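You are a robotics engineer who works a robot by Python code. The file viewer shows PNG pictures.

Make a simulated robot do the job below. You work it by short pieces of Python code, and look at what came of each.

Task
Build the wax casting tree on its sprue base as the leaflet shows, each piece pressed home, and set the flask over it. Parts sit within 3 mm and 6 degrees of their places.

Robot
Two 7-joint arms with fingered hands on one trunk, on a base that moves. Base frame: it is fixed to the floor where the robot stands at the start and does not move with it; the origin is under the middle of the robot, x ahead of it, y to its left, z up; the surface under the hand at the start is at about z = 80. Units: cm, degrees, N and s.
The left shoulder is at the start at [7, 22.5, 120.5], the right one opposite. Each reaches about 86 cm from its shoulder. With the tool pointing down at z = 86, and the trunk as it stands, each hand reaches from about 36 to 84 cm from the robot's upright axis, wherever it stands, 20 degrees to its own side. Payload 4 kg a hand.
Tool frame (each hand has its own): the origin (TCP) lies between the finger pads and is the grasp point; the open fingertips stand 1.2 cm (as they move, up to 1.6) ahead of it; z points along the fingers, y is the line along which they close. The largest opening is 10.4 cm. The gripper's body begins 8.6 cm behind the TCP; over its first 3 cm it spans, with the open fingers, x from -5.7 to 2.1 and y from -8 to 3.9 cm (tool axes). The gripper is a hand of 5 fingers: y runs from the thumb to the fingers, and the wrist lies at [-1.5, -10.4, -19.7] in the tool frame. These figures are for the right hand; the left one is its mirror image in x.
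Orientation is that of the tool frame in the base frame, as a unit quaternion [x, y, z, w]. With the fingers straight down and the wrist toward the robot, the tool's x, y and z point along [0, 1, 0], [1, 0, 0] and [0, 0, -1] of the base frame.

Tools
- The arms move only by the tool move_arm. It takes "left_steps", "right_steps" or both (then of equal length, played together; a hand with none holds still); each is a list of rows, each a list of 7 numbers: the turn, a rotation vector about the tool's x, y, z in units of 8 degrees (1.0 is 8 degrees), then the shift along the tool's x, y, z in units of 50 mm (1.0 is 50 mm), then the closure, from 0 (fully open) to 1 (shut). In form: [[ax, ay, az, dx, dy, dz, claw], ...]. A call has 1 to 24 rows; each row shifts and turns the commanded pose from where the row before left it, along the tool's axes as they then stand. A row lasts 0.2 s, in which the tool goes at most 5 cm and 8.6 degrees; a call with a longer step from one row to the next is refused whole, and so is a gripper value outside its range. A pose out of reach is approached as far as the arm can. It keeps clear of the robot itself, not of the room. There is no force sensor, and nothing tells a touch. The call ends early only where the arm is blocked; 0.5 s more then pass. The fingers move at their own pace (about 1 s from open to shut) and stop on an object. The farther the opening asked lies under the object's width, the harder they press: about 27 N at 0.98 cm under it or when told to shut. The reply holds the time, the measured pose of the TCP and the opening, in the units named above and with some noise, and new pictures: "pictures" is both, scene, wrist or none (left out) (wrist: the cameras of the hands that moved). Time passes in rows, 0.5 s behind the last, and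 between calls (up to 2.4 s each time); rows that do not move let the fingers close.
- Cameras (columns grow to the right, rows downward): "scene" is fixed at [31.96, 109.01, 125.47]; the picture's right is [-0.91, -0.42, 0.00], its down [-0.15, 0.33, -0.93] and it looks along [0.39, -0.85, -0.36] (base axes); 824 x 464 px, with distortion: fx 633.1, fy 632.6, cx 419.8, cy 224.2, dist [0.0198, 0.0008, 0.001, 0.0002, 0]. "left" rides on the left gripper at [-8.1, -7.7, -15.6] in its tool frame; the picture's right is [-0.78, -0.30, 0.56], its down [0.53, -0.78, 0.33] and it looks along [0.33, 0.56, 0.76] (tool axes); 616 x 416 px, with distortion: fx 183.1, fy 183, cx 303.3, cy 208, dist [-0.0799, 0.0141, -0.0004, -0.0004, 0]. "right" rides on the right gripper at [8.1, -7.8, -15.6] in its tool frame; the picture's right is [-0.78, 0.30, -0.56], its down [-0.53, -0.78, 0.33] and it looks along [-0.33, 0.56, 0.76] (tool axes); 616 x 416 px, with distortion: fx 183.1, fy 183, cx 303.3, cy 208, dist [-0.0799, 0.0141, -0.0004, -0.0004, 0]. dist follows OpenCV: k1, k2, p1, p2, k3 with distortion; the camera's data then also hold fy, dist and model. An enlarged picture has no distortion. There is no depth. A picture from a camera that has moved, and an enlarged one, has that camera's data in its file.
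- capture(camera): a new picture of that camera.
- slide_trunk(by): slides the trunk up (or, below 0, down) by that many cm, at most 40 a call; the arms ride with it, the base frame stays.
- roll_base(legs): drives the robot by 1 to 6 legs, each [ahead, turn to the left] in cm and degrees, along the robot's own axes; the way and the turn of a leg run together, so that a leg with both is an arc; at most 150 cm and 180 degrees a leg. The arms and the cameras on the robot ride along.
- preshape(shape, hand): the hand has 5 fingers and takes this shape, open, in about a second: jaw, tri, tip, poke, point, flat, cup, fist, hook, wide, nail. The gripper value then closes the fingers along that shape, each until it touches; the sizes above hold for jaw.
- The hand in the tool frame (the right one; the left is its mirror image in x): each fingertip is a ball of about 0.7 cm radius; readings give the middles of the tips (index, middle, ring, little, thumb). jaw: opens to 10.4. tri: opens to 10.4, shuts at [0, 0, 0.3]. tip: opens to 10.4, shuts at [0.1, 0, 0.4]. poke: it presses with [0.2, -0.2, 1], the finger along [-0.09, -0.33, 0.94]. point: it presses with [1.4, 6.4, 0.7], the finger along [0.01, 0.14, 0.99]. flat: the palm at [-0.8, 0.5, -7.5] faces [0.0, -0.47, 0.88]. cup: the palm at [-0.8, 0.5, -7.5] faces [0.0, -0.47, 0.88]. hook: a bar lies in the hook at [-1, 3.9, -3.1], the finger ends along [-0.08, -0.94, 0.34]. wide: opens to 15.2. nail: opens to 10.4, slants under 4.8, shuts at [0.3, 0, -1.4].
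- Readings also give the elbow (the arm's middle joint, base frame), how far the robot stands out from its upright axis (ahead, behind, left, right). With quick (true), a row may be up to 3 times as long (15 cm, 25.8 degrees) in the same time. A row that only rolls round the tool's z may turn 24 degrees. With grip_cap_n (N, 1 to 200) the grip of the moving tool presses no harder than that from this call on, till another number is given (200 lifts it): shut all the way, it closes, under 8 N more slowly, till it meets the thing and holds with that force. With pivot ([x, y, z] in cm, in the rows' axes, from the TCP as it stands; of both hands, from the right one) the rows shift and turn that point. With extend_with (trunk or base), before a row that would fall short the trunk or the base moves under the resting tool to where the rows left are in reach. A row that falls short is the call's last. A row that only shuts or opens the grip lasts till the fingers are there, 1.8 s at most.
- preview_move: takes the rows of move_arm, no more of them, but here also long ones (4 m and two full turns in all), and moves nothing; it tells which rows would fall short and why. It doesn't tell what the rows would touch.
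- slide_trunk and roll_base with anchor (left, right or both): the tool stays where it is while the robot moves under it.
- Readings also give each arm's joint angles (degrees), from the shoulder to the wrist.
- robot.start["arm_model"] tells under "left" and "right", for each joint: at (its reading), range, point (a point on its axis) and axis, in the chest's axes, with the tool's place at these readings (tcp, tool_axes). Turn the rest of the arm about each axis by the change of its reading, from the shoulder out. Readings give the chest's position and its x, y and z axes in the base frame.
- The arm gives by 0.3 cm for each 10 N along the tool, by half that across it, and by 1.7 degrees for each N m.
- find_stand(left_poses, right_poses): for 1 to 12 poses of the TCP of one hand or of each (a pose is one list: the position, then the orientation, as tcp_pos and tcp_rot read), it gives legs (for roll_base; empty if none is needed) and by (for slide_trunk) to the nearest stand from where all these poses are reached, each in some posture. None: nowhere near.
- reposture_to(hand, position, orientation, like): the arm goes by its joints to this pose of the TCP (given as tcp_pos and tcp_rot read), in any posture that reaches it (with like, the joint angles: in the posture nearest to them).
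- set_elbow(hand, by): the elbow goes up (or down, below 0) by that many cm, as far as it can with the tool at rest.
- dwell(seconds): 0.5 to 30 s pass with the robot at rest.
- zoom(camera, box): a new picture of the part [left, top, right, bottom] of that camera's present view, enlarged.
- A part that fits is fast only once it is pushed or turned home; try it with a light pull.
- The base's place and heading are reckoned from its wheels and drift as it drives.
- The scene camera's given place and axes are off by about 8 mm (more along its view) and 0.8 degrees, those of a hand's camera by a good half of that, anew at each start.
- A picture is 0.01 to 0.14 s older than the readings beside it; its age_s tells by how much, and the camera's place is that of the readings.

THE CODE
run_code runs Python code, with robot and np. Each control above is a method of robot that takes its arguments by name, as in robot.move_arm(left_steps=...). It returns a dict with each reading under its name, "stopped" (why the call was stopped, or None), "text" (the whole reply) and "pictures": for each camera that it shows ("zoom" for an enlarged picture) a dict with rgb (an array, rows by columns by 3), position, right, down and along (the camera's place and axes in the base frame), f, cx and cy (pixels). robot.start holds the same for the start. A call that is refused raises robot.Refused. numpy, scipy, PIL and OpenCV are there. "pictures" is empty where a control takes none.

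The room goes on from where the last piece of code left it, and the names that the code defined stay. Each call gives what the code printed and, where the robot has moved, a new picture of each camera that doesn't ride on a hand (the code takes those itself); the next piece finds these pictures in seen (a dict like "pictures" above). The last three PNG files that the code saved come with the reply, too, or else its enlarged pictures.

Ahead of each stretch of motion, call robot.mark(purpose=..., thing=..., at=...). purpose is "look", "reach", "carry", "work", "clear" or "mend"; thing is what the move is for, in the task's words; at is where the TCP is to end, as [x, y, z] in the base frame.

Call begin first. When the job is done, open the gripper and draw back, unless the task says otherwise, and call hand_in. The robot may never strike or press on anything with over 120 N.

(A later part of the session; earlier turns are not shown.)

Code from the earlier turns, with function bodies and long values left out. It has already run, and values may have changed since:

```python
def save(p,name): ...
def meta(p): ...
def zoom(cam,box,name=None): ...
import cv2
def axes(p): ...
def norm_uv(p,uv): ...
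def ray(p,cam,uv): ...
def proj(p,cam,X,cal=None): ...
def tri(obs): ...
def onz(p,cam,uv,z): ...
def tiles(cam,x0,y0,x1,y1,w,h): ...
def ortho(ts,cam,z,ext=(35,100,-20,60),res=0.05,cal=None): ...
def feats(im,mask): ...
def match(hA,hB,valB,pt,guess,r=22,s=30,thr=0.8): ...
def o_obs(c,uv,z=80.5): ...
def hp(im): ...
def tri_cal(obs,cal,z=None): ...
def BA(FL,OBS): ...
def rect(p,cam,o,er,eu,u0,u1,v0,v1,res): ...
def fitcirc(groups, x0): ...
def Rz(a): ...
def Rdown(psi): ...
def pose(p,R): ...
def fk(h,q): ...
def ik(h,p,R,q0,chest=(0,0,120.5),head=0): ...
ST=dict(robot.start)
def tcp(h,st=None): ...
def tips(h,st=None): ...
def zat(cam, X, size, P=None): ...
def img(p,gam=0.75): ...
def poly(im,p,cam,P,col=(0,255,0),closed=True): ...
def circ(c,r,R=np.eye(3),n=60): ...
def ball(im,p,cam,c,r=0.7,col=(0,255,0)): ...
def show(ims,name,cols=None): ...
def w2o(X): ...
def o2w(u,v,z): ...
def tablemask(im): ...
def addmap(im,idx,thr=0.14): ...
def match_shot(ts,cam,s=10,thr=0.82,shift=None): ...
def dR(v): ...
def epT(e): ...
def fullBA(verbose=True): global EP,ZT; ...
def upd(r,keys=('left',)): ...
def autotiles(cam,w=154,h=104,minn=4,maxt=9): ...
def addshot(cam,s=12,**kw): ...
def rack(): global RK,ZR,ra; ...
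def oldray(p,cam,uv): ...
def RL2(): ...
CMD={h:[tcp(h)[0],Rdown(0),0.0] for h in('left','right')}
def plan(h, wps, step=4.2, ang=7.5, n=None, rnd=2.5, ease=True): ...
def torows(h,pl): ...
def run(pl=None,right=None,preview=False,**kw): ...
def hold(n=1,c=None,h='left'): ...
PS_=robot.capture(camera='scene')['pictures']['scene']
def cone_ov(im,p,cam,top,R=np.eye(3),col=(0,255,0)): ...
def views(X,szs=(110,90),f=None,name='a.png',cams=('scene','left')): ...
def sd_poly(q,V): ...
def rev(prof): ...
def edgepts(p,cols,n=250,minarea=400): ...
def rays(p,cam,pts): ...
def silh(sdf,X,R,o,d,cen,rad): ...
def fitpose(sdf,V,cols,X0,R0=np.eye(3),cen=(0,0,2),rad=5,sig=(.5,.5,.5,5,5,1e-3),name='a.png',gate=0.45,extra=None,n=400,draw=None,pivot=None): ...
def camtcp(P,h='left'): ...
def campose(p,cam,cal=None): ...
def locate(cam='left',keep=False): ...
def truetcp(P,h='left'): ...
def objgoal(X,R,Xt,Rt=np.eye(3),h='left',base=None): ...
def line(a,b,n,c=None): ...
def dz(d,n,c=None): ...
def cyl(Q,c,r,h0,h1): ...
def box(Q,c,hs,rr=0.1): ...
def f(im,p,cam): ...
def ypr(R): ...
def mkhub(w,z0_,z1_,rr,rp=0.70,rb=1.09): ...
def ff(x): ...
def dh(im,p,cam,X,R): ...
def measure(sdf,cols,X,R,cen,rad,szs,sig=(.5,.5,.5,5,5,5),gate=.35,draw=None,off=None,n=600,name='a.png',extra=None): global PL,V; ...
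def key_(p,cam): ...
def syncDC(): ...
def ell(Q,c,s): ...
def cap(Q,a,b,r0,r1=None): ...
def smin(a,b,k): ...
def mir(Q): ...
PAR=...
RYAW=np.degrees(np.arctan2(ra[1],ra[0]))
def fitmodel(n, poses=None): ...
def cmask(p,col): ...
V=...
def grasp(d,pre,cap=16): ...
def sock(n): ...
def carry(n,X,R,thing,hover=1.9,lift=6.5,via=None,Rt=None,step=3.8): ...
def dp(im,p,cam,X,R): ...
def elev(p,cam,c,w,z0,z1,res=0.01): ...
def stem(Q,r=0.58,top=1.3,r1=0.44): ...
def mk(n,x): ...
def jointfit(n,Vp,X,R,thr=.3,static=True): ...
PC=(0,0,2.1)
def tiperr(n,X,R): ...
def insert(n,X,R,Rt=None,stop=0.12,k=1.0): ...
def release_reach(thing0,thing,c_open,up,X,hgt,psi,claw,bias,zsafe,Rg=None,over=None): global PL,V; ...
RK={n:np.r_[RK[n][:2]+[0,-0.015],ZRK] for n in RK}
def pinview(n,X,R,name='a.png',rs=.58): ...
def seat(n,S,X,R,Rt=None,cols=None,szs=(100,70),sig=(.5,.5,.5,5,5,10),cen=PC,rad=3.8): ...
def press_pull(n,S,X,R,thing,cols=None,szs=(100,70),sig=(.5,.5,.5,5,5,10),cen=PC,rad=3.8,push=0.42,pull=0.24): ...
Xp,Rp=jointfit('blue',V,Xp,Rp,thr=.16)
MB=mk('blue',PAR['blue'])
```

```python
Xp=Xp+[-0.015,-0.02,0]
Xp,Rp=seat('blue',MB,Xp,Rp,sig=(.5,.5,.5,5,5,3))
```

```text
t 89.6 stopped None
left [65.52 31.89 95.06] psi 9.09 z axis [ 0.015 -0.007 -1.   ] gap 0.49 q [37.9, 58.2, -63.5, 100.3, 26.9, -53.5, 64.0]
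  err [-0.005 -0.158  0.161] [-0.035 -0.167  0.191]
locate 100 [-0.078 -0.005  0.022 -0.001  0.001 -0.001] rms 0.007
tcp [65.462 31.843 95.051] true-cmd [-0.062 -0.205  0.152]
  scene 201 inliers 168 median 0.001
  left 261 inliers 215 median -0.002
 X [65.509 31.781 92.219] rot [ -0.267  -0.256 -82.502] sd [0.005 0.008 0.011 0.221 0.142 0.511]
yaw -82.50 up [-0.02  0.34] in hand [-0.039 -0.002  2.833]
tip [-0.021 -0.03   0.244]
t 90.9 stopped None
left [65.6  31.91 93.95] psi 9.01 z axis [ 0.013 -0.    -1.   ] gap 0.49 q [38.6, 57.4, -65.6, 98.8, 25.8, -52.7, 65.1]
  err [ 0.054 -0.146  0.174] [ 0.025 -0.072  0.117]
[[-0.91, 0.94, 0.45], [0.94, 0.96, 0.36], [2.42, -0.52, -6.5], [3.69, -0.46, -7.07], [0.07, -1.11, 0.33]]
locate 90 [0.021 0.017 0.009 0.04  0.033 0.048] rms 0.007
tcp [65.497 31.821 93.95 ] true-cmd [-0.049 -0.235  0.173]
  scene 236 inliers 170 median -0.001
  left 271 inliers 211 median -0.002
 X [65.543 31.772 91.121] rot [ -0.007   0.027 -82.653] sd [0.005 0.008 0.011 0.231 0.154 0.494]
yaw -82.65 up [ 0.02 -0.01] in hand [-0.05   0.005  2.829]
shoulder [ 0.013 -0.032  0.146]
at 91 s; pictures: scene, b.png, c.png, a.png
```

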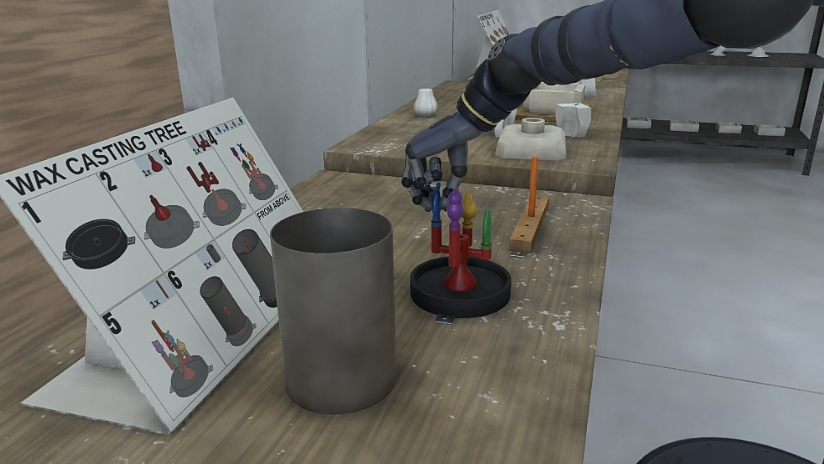

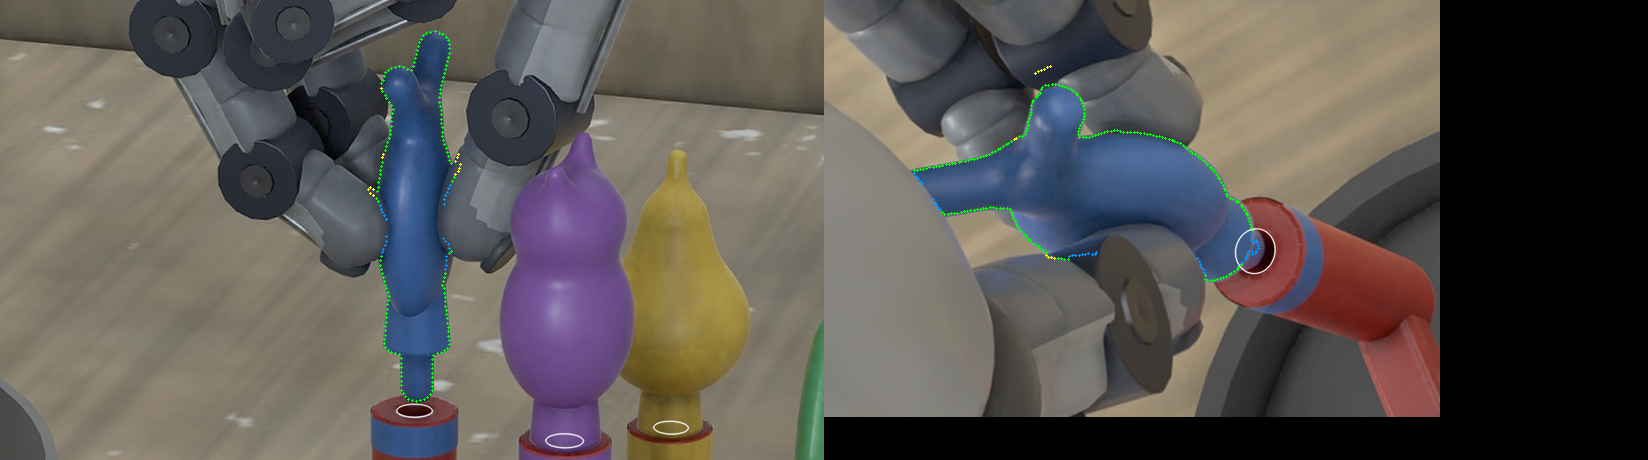

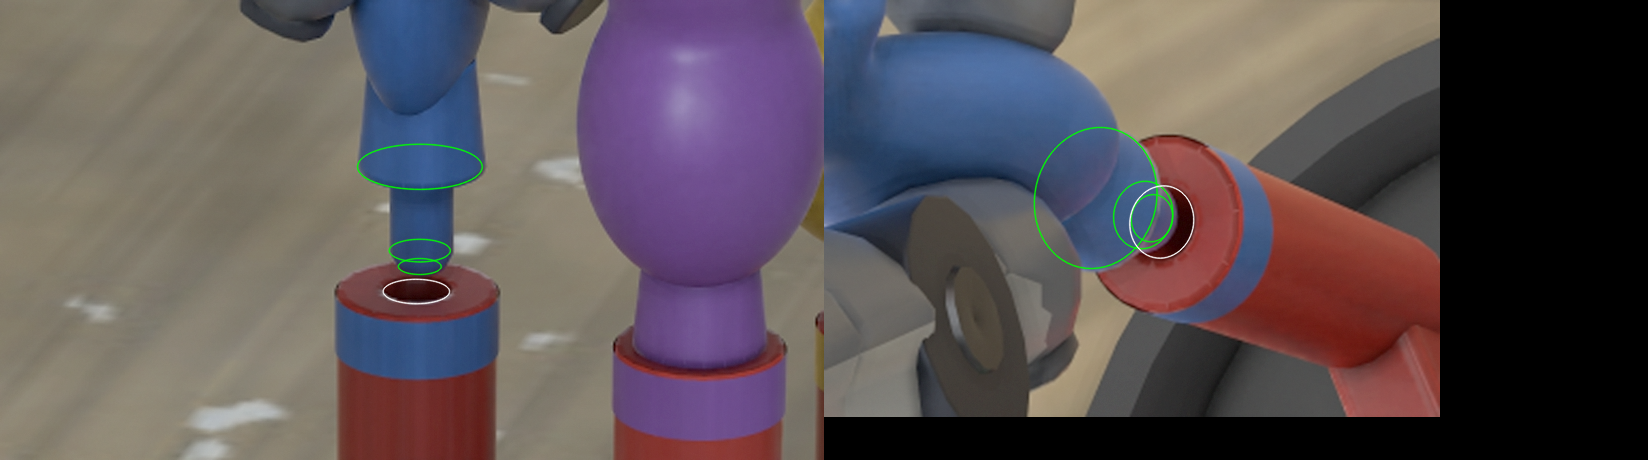

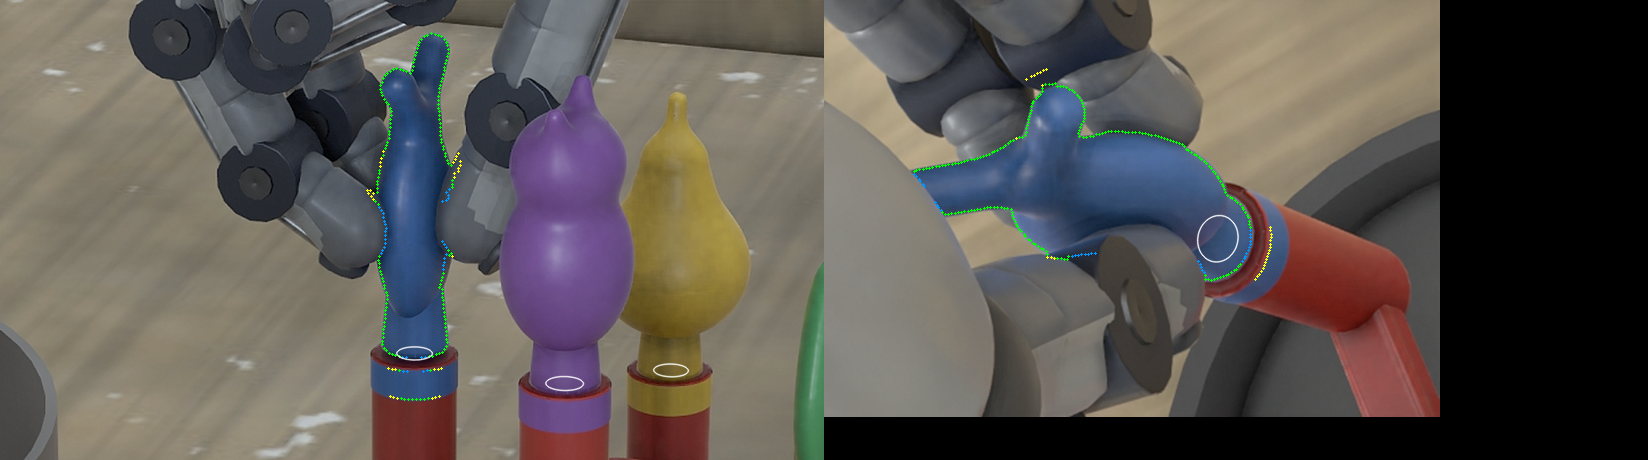

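```python
Xp,Rp=press_pull('blue',MB,Xp,Rp,'blue wax fish',sig=(.5,.5,.5,5,5,3),pull=0.28)
```

```text
t 91.8 stopped None
left [65.55 31.95 93.72] psi 9.08 z axis [ 0.016 -0.    -1.   ] gap 0.49 q [38.4, 57.1, -65.5, 98.2, 25.4, -52.3, 65.1]
  err [ 0.004 -0.106  0.51 ] [ 0.037 -0.233  0.191]
locate 90 [ 0.091  0.025 -0.08   0.008  0.147 -0.119] rms 0.009
tcp [65.54  31.834 93.771] true-cmd [-0.007 -0.222  0.56 ]
  scene 243 inliers 166 median -0.002
  left 240 inliers 189 median -0.004
 X [65.559 31.786 90.998] rot [ -0.264   0.074 -82.829] sd [0.006 0.009 0.012 0.257 0.165 0.526]
yaw -82.83 up [0.21 0.14] in hand [-0.044 -0.031  2.773]
pressed: shoulder [ 0.029 -0.019  0.023]
t 92.5 stopped None
left [65.51 31.83 93.91] psi 8.92 z axis [ 0.007 -0.001 -1.   ] gap 0.48 q [38.5, 57.3, -65.4, 98.7, 25.9, -52.7, 64.9]
  err [-0.036 -0.226 -0.   ] [0.    0.252 0.029]
locate 92 [ 0.004  0.053 -0.037 -0.009  0.07  -0.027] rms 0.009
tcp [65.504 31.827 93.85 ] true-cmd [-0.042 -0.229 -0.061]
  scene 239 inliers 144 median -0.002
  left 334 inliers 215 median -0.003
 X [65.535 31.768 91.005] rot [ -0.244  -0.165 -83.021] sd [0.006 0.009 0.012 0.215 0.156 0.423]
yaw -83.02 up [0.03 0.27] in hand [-0.058 -0.007  2.845]
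pulled: shoulder [ 0.004 -0.037  0.03 ]
at 93 s; pictures: scene, b.png, a.png
```

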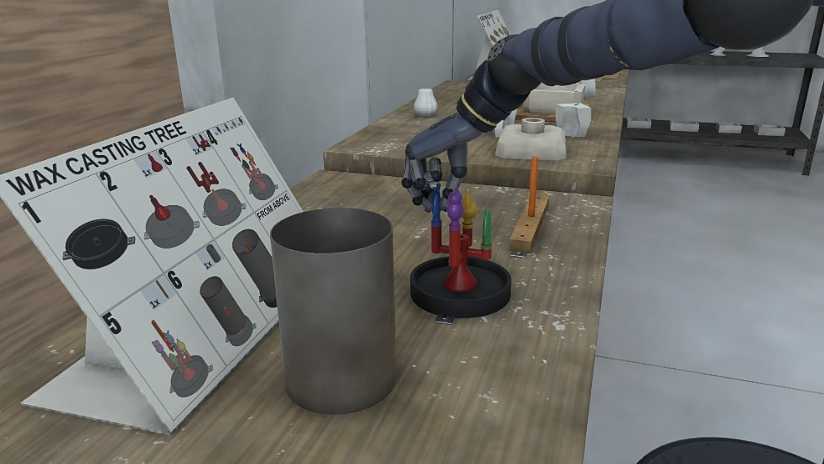

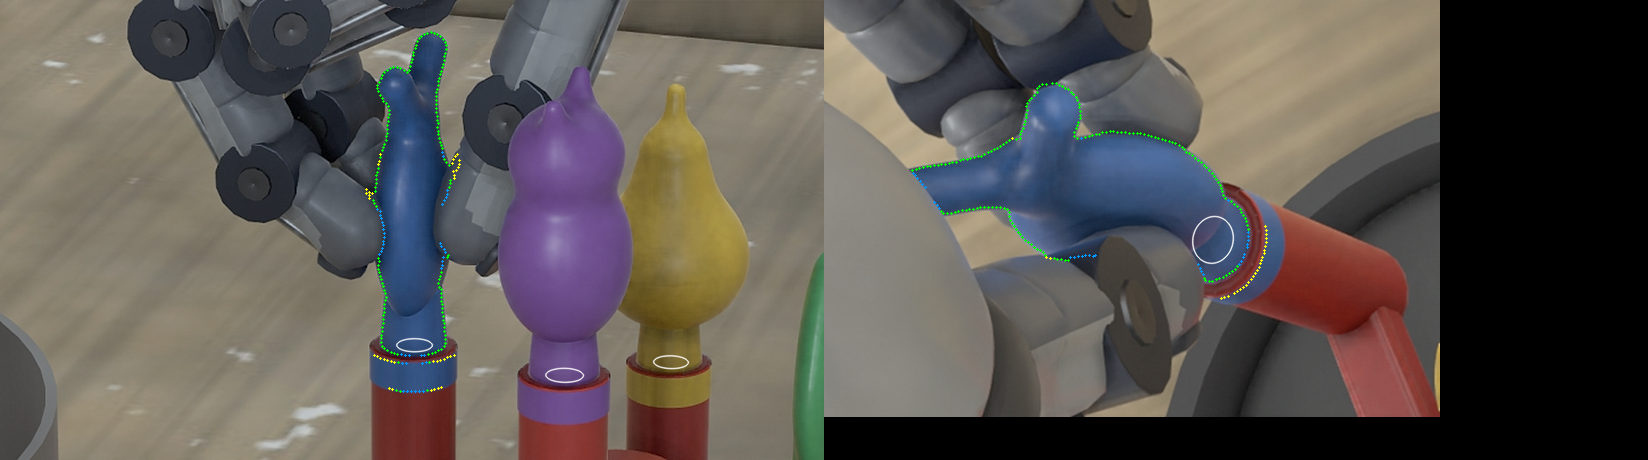

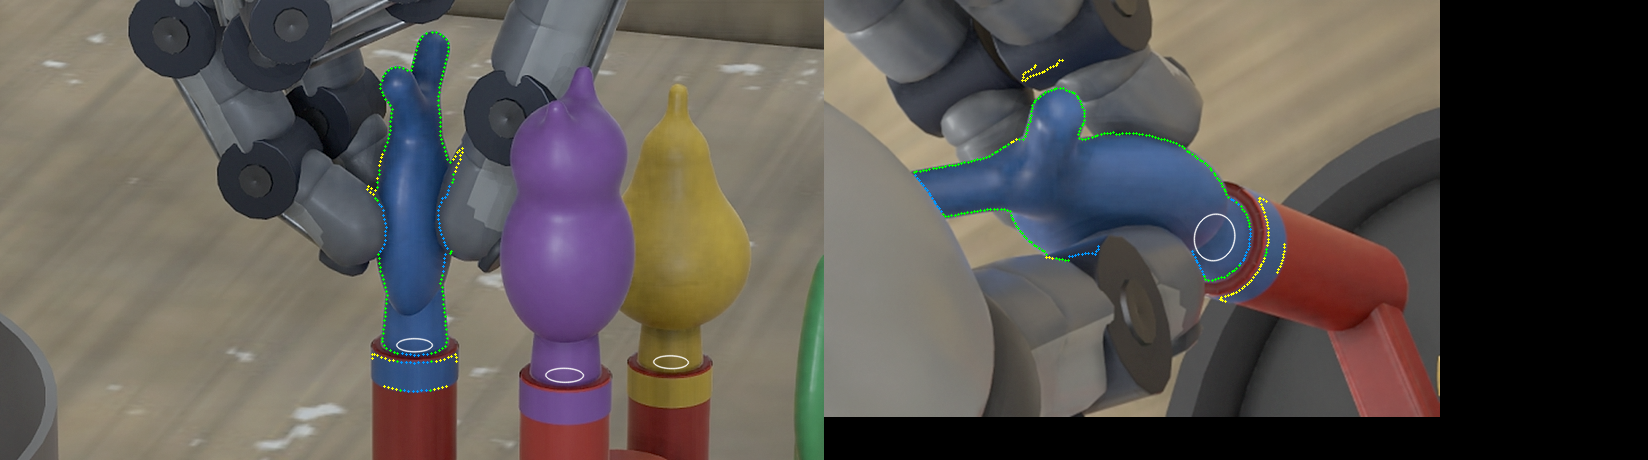

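```python
a=CMD['left'];p0=a[0]-[0,0,0.2];R0_=a[1].copy()
robot.mark(purpose='clear',thing='blue wax fish',at=(p0+[0,0,6]).tolist())
run([(p0,R0_,0.7)]*2)
rodT=np.r_[RK['rod'][:2],93.26];PSI=RYAW+90
pl=plan('left',[(p0+[0,0,6.3],None,None),([62.5,16,100],None,None),(rodT+[0,0.25,4.2],Rdown(PSI),None)],rnd=1.6)
robot.mark(purpose='reach',thing='orange wax rod',at=(rodT-[0,0,1.1]).tolist())
run(pl)
r=upd(robot.preshape(shape='tip',hand='left'));CMD['left'][2]=0.0;print(ST['left_fingertips'])
PL=locate(keep=True);pt,Rt=truetcp(PL);print(pt,pt-CMD['left'][0])
def mkrod(r,L,c): 
    pr=[(.2,-1.0),(.285,-.84),(.285,0),(r-.08,0),(r,.08),(r,L-c),(r-c,L)];return rev(pr)
ROD=mkrod(.635,11.07,.12)
Vr={'scene':zat('scene',RK['rod']+[0,0,6],150,PS_),'left':zat('left',RK['rod']+[0,0,7],110,PL)}
Xr,Rr=fitpose(ROD,Vr,['orange'],RK['rod'],cen=(0,0,5),rad=7,sig=(.5,.5,.5,5,5,1e-3),gate=.25)
save(zat('scene',pt+[0,0,2],140,PS_),'b.png')
```

```text
t 93.4 stopped None
left [65.56 32.   93.7 ] psi 9.01 z axis [ 0.013 -0.003 -1.   ] gap 1.75 q [38.4, 57.2, -65.4, 98.4, 25.7, -52.5, 64.9]
  err [ 0.014 -0.056 -0.01 ] [-0.137 -0.084  0.116]
t 96.2 stopped None
left [60.04  1.96 97.45] psi 7.7 z axis [ 0.004 -0.001 -1.   ] gap 3.12 q [43.3, 19.5, -74.2, 104.5, 10.0, -91.8, 80.5]
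  err [ 0.254 -0.058 -0.01 ] [-0.064 -0.248 -0.041]
t 97.1 stopped None
left [60.07  1.94 97.44] psi 7.7 z axis [ 0.004 -0.001 -1.   ] gap 10.4 q [43.3, 19.5, -74.2, 104.4, 10.0, -91.7, 80.5]
[[-0.13, 5.84, 0.15], [0.87, -0.27, -4.36], [2.48, -0.73, -5.67], [3.64, -0.74, -6.2], [-0.04, -5.93, 0.24]]
locate 141 [ 0.069 -0.015 -0.059  0.057 -0.038 -0.028] rms 0.008
[59.975  1.848 97.52 ] [ 0.189 -0.17   0.06 ]
  scene 482 inliers 238 median -0.023
  left 529 inliers 329 median -0.016
 X [59.805  1.805 82.087] rot [ 0.183  0.266 -0.   ] sd [0.004 0.006 0.014 0.083 0.059 0.001]
at 97 s; pictures: scene, a.png, b.png
```

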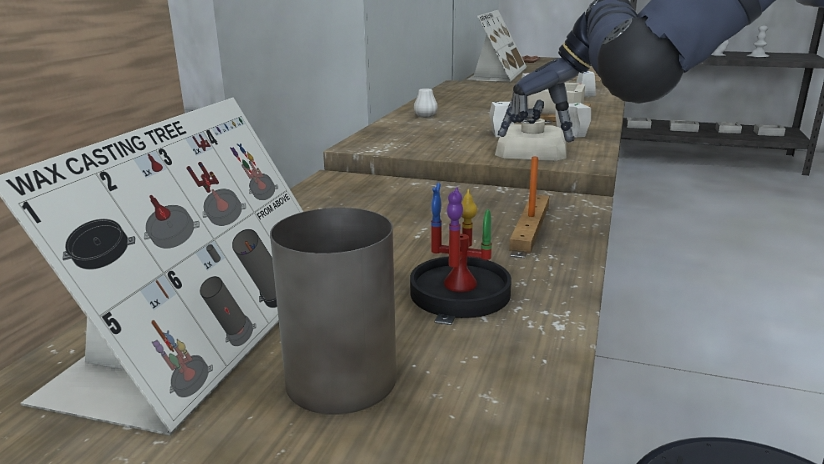

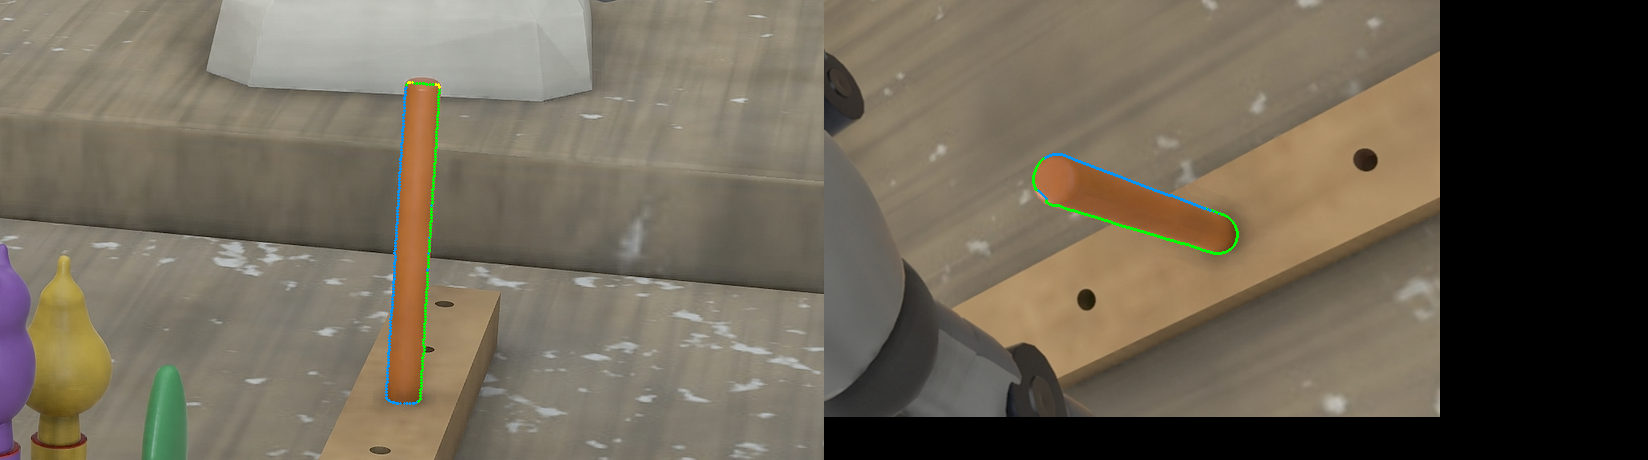

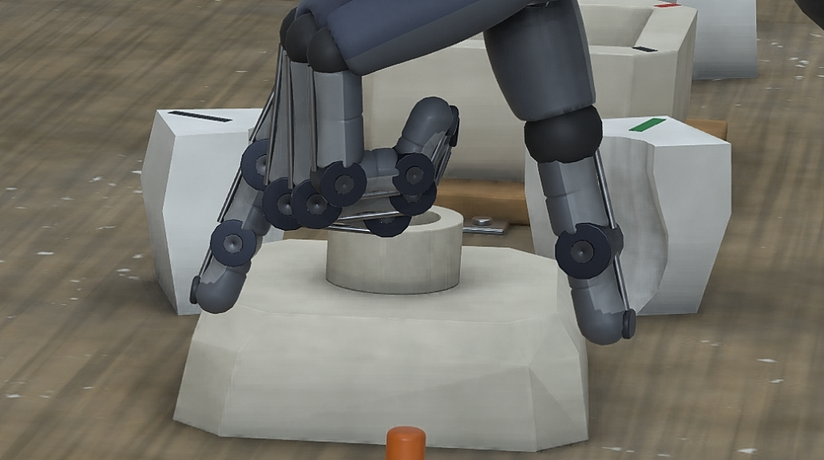

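```python
cm0=cmask
def cmask(p,col):
    if col!='orange': return cm0(p,col)
    hsv=cv2.cvtColor(cv2.GaussianBlur(np.asarray(p['rgb']).astype(np.uint8),(0,0),0.8),cv2.COLOR_RGB2HSV).astype(int);h,s,v=hsv[...,0]*2,hsv[...,1],hsv[...,2]
    return (h>11)&(h<29)&(s>118)&(v>50)
ROD=mkrod(.60,11.07,.12)
Xr,Rr=fitpose(ROD,Vr,['orange'],RK['rod'],cen=(0,0,5),rad=7,sig=(.5,.5,.5,5,5,1e-3),gate=.2,name='b.png')
top=Xr+Rr@[0,0,11.07];print(top)
Rg=Rdown(PSI);tg=top-Rg@[-0.07,0.0,-0.85]-np.array([0.12,-0.21,0.08])
pl=plan('left',[(tg+[0,0,1.5],None,0.66),(tg,None,0.7)],n=4)
run(pl);print(ST['left_fingertips'])
PL=locate(keep=True);pt,Rt=truetcp(PL);print(pt,pt-CMD['left'][0],'top in tool',(top-pt)@Rt)
def ft2(im,p,cam):
    for t in tips('left')[[0,4]]: ball(im,p,cam,t,0.66,(255,255,0))
V=views(top+[0,0,0],(100,100),ft2,'a.png')
```

```text
scene 484 inliers 464 median -0.002
  left 533 inliers 531 median 0.009
 X [59.77   1.745 82.205] rot [-0.257  0.128  0.   ] sd [0.003 0.005 0.012 0.071 0.045 0.001]
[59.795  1.794 93.275]
t 98.4 stopped None
left [59.82  1.88 92.4 ] psi 7.7 z axis [ 0.004 -0.001 -1.   ] gap 4.04 q [40.2, 18.9, -77.1, 97.9, 6.2, -84.7, 82.9]
  err [ 0.155 -0.194  0.055] [-0.064 -0.248 -0.041]
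[[-0.12, 2.52, 0.38], [0.92, -0.37, -4.68], [2.48, -0.73, -5.67], [3.64, -0.74, -6.2], [0.04, -2.61, 0.31]]
locate 129 [-0.047  0.03  -0.07   0.151 -0.073 -0.006] rms 0.008
[59.814  1.75  92.398] [ 0.149 -0.324  0.053] top in tool [ 0.046 -0.008 -0.877]
at 99 s; pictures: scene, b.png, a.png
```

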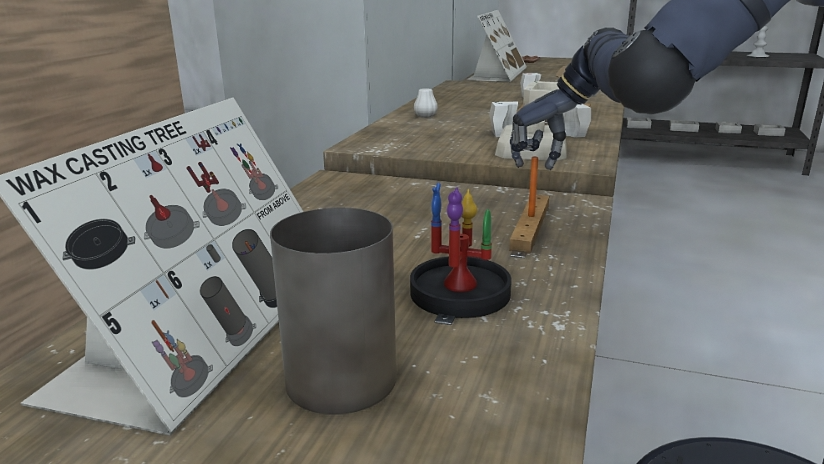

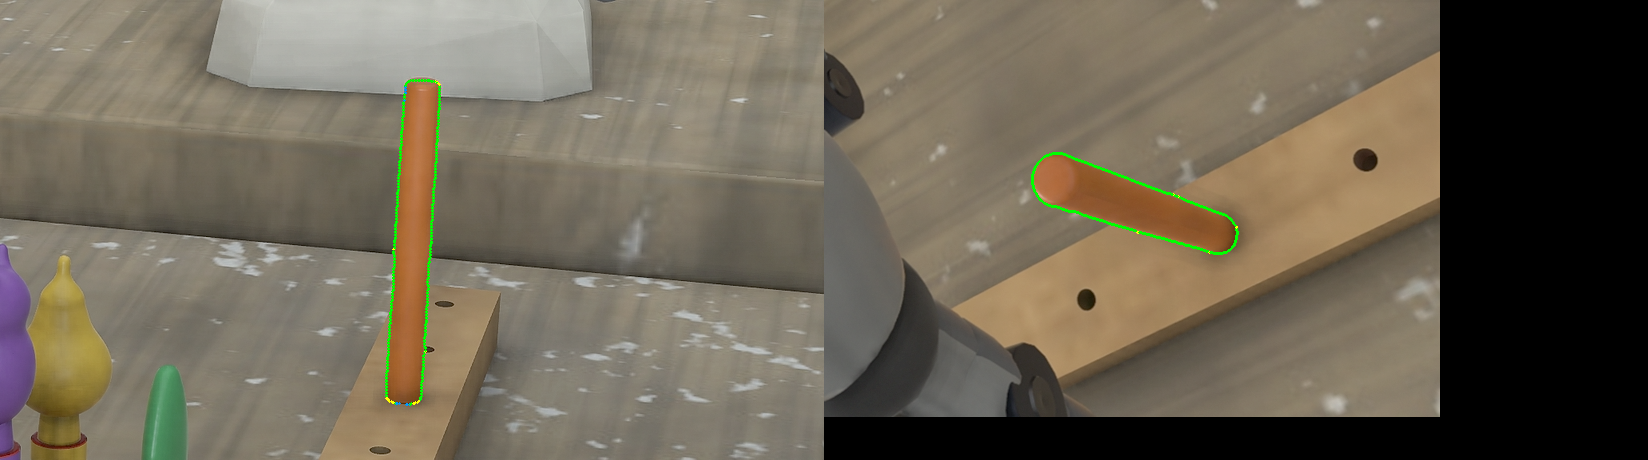

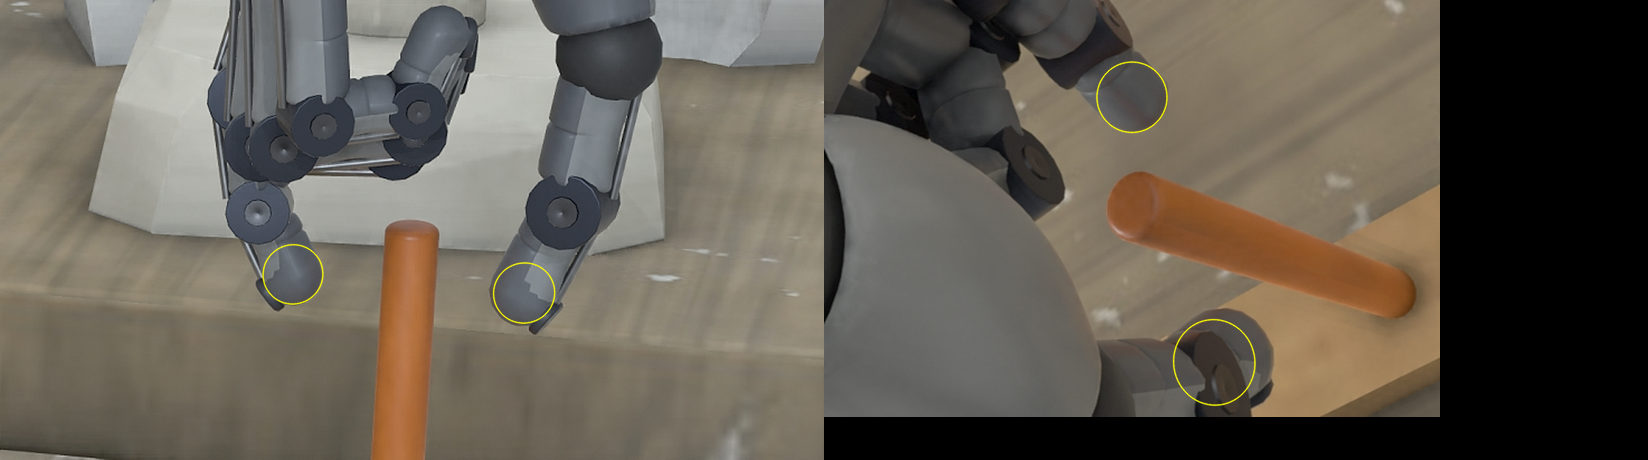

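```python
grasp([0.11,0.0,0.05],0.82,cap=16)
RC=(0,0,5)
Xp,Rp=measure(ROD,['orange'],Xr,Rr,RC,7,(150,100),sig=(.5,.5,.2,5,5,1e-3),n=500,gate=.3,off=(0,0,6))
pt,Rt=truetcp(PL);print('top in tool',(Xp+Rp@[0,0,11.07]-pt)@Rt)
```

```text
t 100.6 stopped None
left [59.87  1.99 92.27] psi 7.7 z axis [ 0.004 -0.001 -1.   ] gap 0.68 q [40.0, 19.1, -77.2, 98.1, 6.1, -84.6, 82.9]
  err [ 0.22  -0.193 -0.025] [-0.064 -0.248 -0.041]
[[-0.12, 0.95, 0.4], [0.94, -0.29, -4.96], [2.5, -0.73, -5.78], [3.58, -0.82, -6.39], [-0.02, -1.23, 0.3]]
locate 132 [ 0.042  0.041 -0.068  0.081 -0.054  0.077] rms 0.009
tcp [59.762  1.904 92.326] true-cmd [ 0.111 -0.279  0.031]
  scene 738 inliers 639 median -0.003
  left 548 inliers 463 median 0.005
 X [59.726  1.718 82.163] rot [-0.321 -0.087 -0.001] sd [0.002 0.005 0.011 0.077 0.044 0.001]
yaw -0.00 up [-0.09  0.32] in hand [-0.169 -0.125 10.162]
top in tool [-0.116 -0.063 -0.907]
at 101 s; pictures: scene, a.png
```

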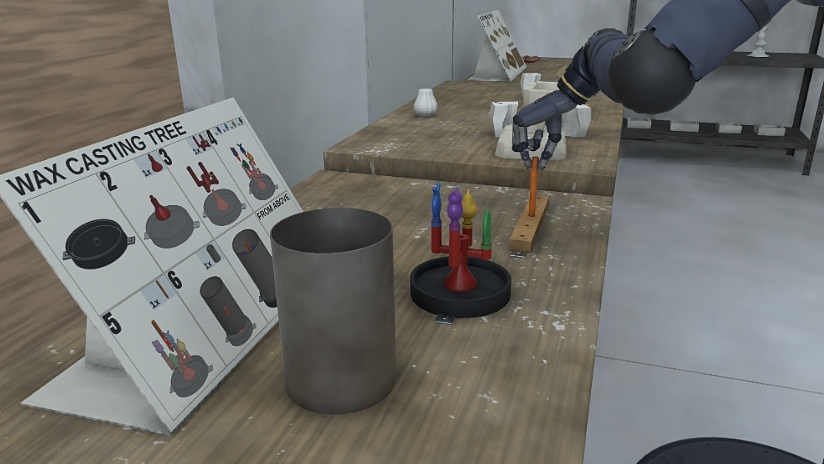

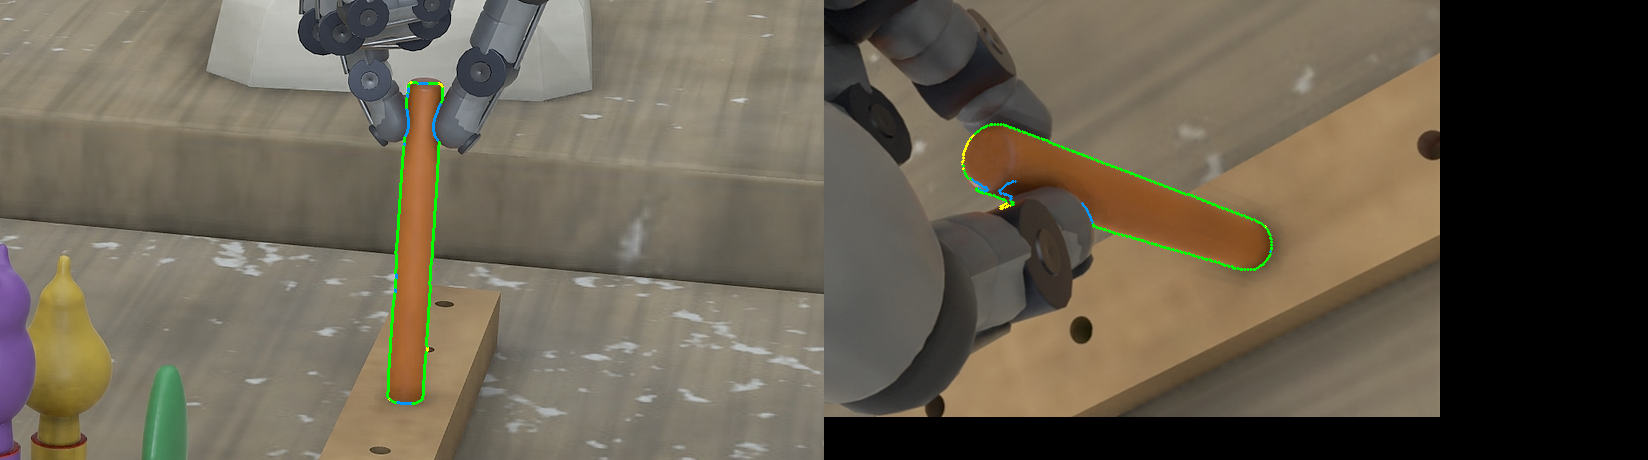

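```python
Xp,Rp=carry('c',Xp,Rp,'orange wax rod',lift=7,hover=2.0,Rt=np.eye(3),via=lambda gl:[(gl[0]+[-0.3,-10,6.4],gl[1],None),(gl[0]+[0,0,6.4],None,None)],step=3.6)
print('expected',Xp)
Xp,Rp=measure(ROD,['orange'],Xp,Rp,RC,7,(170,100),sig=(.5,.5,.2,5,5,1e-3),n=500,gate=.4,off=(0,0,5),draw=dp)
print('tip',tiperr('c',Xp,Rp));pinview('c',Xp,Rp,'c.png',rs=.6)
```

```text
t 104.3 stopped None
left [ 61.78  31.82 101.19] psi 7.7 z axis [-0.004  0.001 -1.   ] gap 0.62 q [37.0, 65.8, -57.9, 114.2, 32.3, -61.7, 62.4]
  err [-0.01   0.085  0.069] [-0.256  0.161 -0.04 ]
[[-0.12, 0.95, 0.4], [0.92, -0.15, -5.9], [2.54, -0.43, -6.53], [3.73, -0.66, -7.05], [0.01, -1.19, 0.25]]
locate 119 [ 0.071 -0.035 -0.149  0.052  0.06   0.106] rms 0.009
expected [61.578 31.516 91.028]
locate 121 [ 0.072 -0.037 -0.149  0.05   0.059  0.106] rms 0.01
tcp [ 61.71   31.673 101.19 ] true-cmd [-0.08  -0.062  0.069]
  scene 549 inliers 419 median -0.014
  left 594 inliers 457 median 0.011
 X [61.383 31.513 91.077] rot [-0.065  1.933 -0.039] sd [0.003 0.005 0.014 0.079 0.05  0.001]
yaw -0.04 up [1.93 0.06] in hand [-0.147 -0.318 10.114]
tip [-0.501  0.184  1.091]
at 104 s; pictures: scene, a.png, c.png
```

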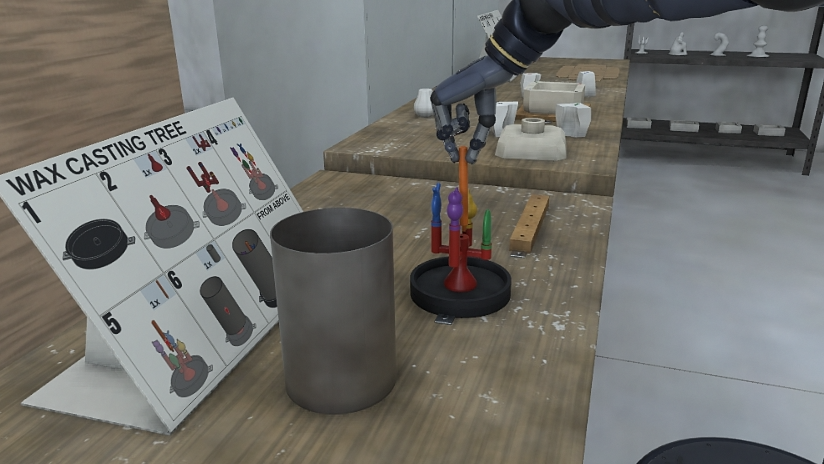

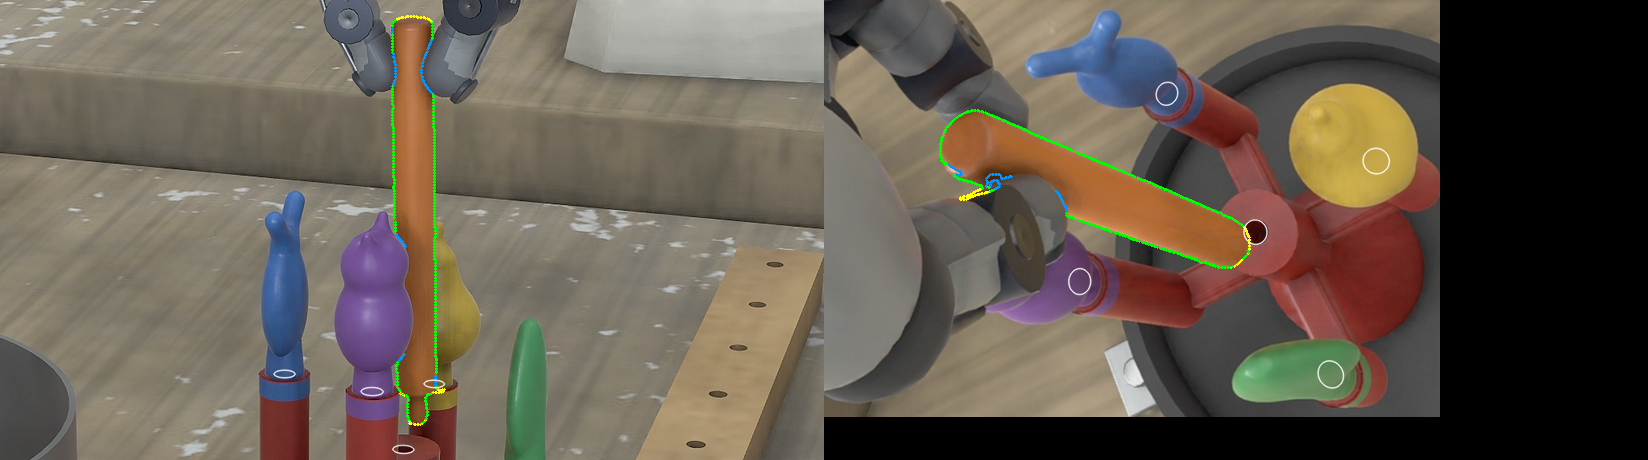

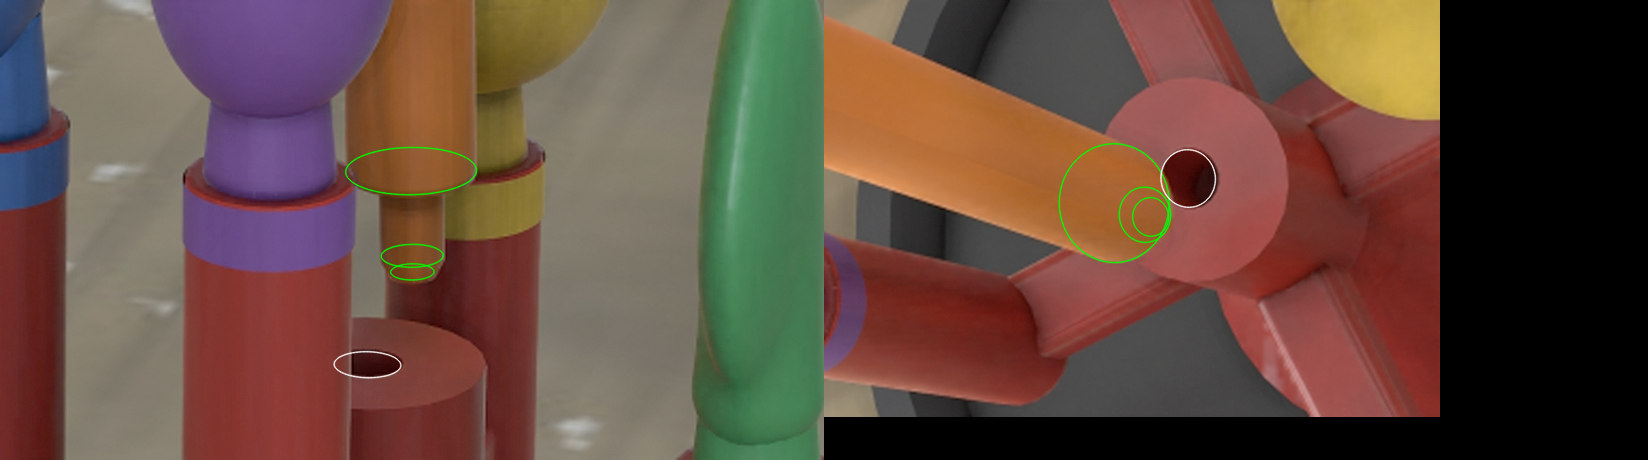

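```python
ROD=mkrod(.60,11.14,.12)
Xp,Rp=fitpose(ROD,V,['orange'],Xp,Rp,cen=RC,rad=7,sig=(.5,.5,.2,5,5,1e-3),gate=.15,name=None,n=500);print('tip',tiperr('c',Xp,Rp))
g1=objgoal(Xp,Rp,sock('c')+[0,0,1.22],np.eye(3));run(line(CMD['left'],g1,3))
Xp,Rp=measure(ROD,['orange'],sock('c')+[0,0,1.25],np.eye(3),RC,7,(170,100),sig=(.5,.5,.2,5,5,1e-3),n=500,gate=.25,off=(0,0,5),draw=dp)
print('tip',tiperr('c',Xp,Rp));pinview('c',Xp,Rp,'c.png',rs=.6)
```

```text
scene 498 inliers 454 median -0.015
  left 528 inliers 465 median 0.01
 X [61.385 31.515 91.042] rot [-0.01   1.882 -0.038] sd [0.003 0.005 0.01  0.075 0.048 0.001]
tip [-0.498  0.188  1.056]
t 105.2 stopped None
left [ 62.07  31.45 100.44] psi 8.02 z axis [ 0.031  0.008 -1.   ] gap 0.62 q [35.2, 65.0, -58.1, 114.3, 27.6, -60.7, 65.3]
  err [ 0.146 -0.096  0.147] [0.109 0.037 0.241]
locate 122 [-0.041  0.105 -0.091  0.048 -0.032  0.132] rms 0.011
tcp [ 61.881  31.379 100.359] true-cmd [-0.043 -0.166  0.065]
  scene 466 inliers 366 median -0.018
  left 530 inliers 471 median 0.003
 X [61.903 31.256 90.208] rot [ 0.185 -0.043 -0.   ] sd [0.003 0.005 0.011 0.074 0.051 0.001]
yaw -0.00 up [-0.04 -0.19] in hand [-0.167 -0.33  10.145]
tip [ 0.053 -0.069  0.222]
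at 105 s; pictures: scene, a.png, c.png
```

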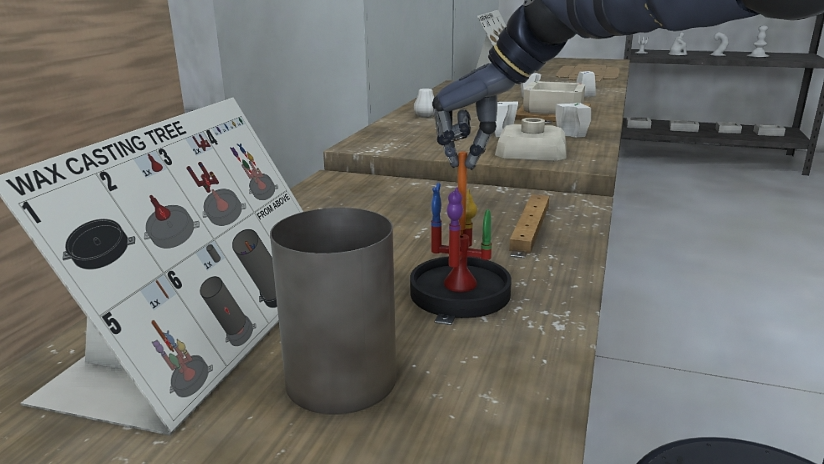

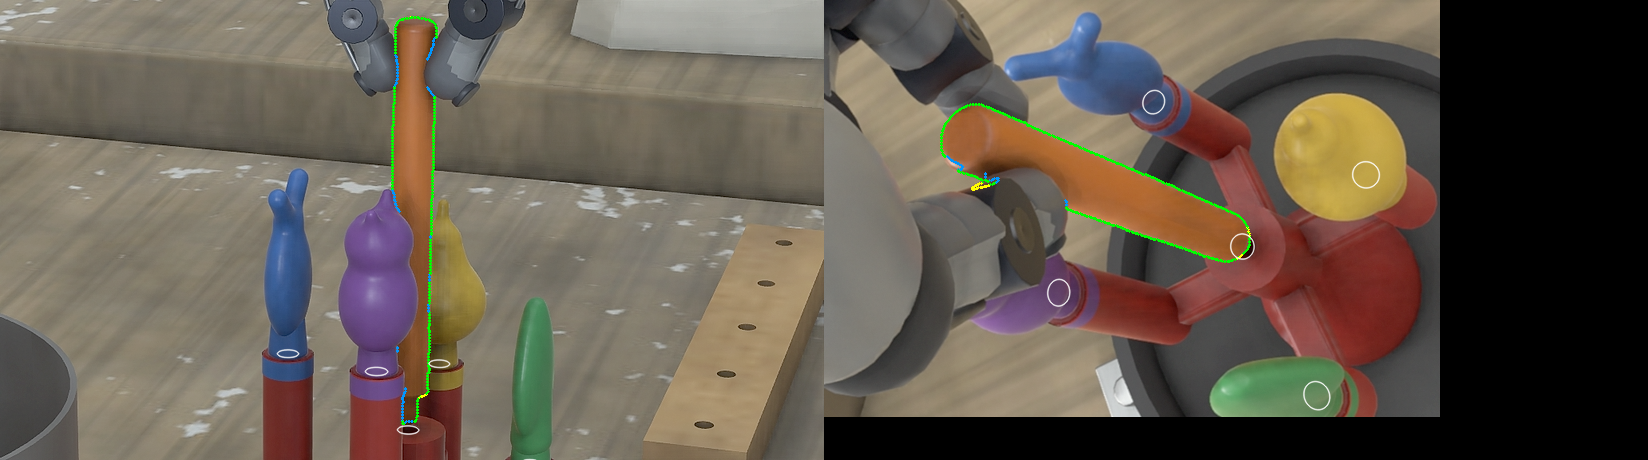

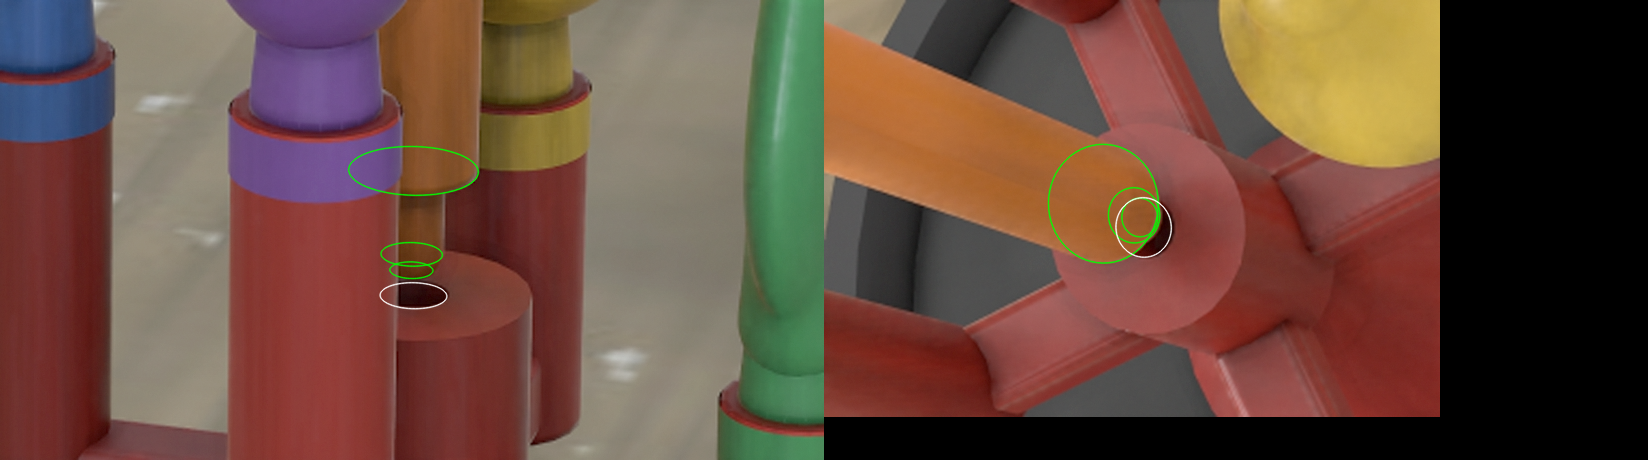

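```python
Xp,Rp=insert('c',Xp+[-0.01,0,0],Rp,Rt=Rp)
Xp,Rp=measure(ROD,['orange'],Xp,Rp,RC,7,(170,100),sig=(.5,.5,.3,5,5,1e-3),n=500,gate=.3,off=(0,0,5.5),draw=dp)
print('shoulder',Xp-sock('c'));pinview('c',Xp,Rp,'c.png',rs=.6)
```

```text
t 106.6 stopped None
left [61.91 31.34 99.24] psi 8.02 z axis [ 0.031  0.008 -1.   ] gap 0.6 q [34.3, 64.3, -58.5, 113.2, 26.3, -59.8, 65.7]
  err [ 0.029 -0.277  0.048] [0.109 0.037 0.241]
[[-0.12, 0.95, 0.4], [0.92, -0.15, -5.9], [2.44, -0.4, -6.54], [3.73, -0.66, -7.05], [-0.08, -1.07, 0.35]]
locate 122 [-0.005  0.031 -0.071  0.004  0.014  0.045] rms 0.01
tcp [61.885 31.327 99.336] true-cmd [ 0.004 -0.29   0.144]
  scene 435 inliers 321 median -0.016
  left 528 inliers 479 median 0.004
 X [61.876 31.287 89.184] rot [ 0.971  0.223 -0.001] sd [0.003 0.005 0.01  0.073 0.053 0.001]
yaw 0.00 up [ 0.22 -0.97] in hand [-0.088 -0.348 10.146]
shoulder [ 0.026 -0.041  0.197]
at 107 s; pictures: scene, a.png, c.png
```

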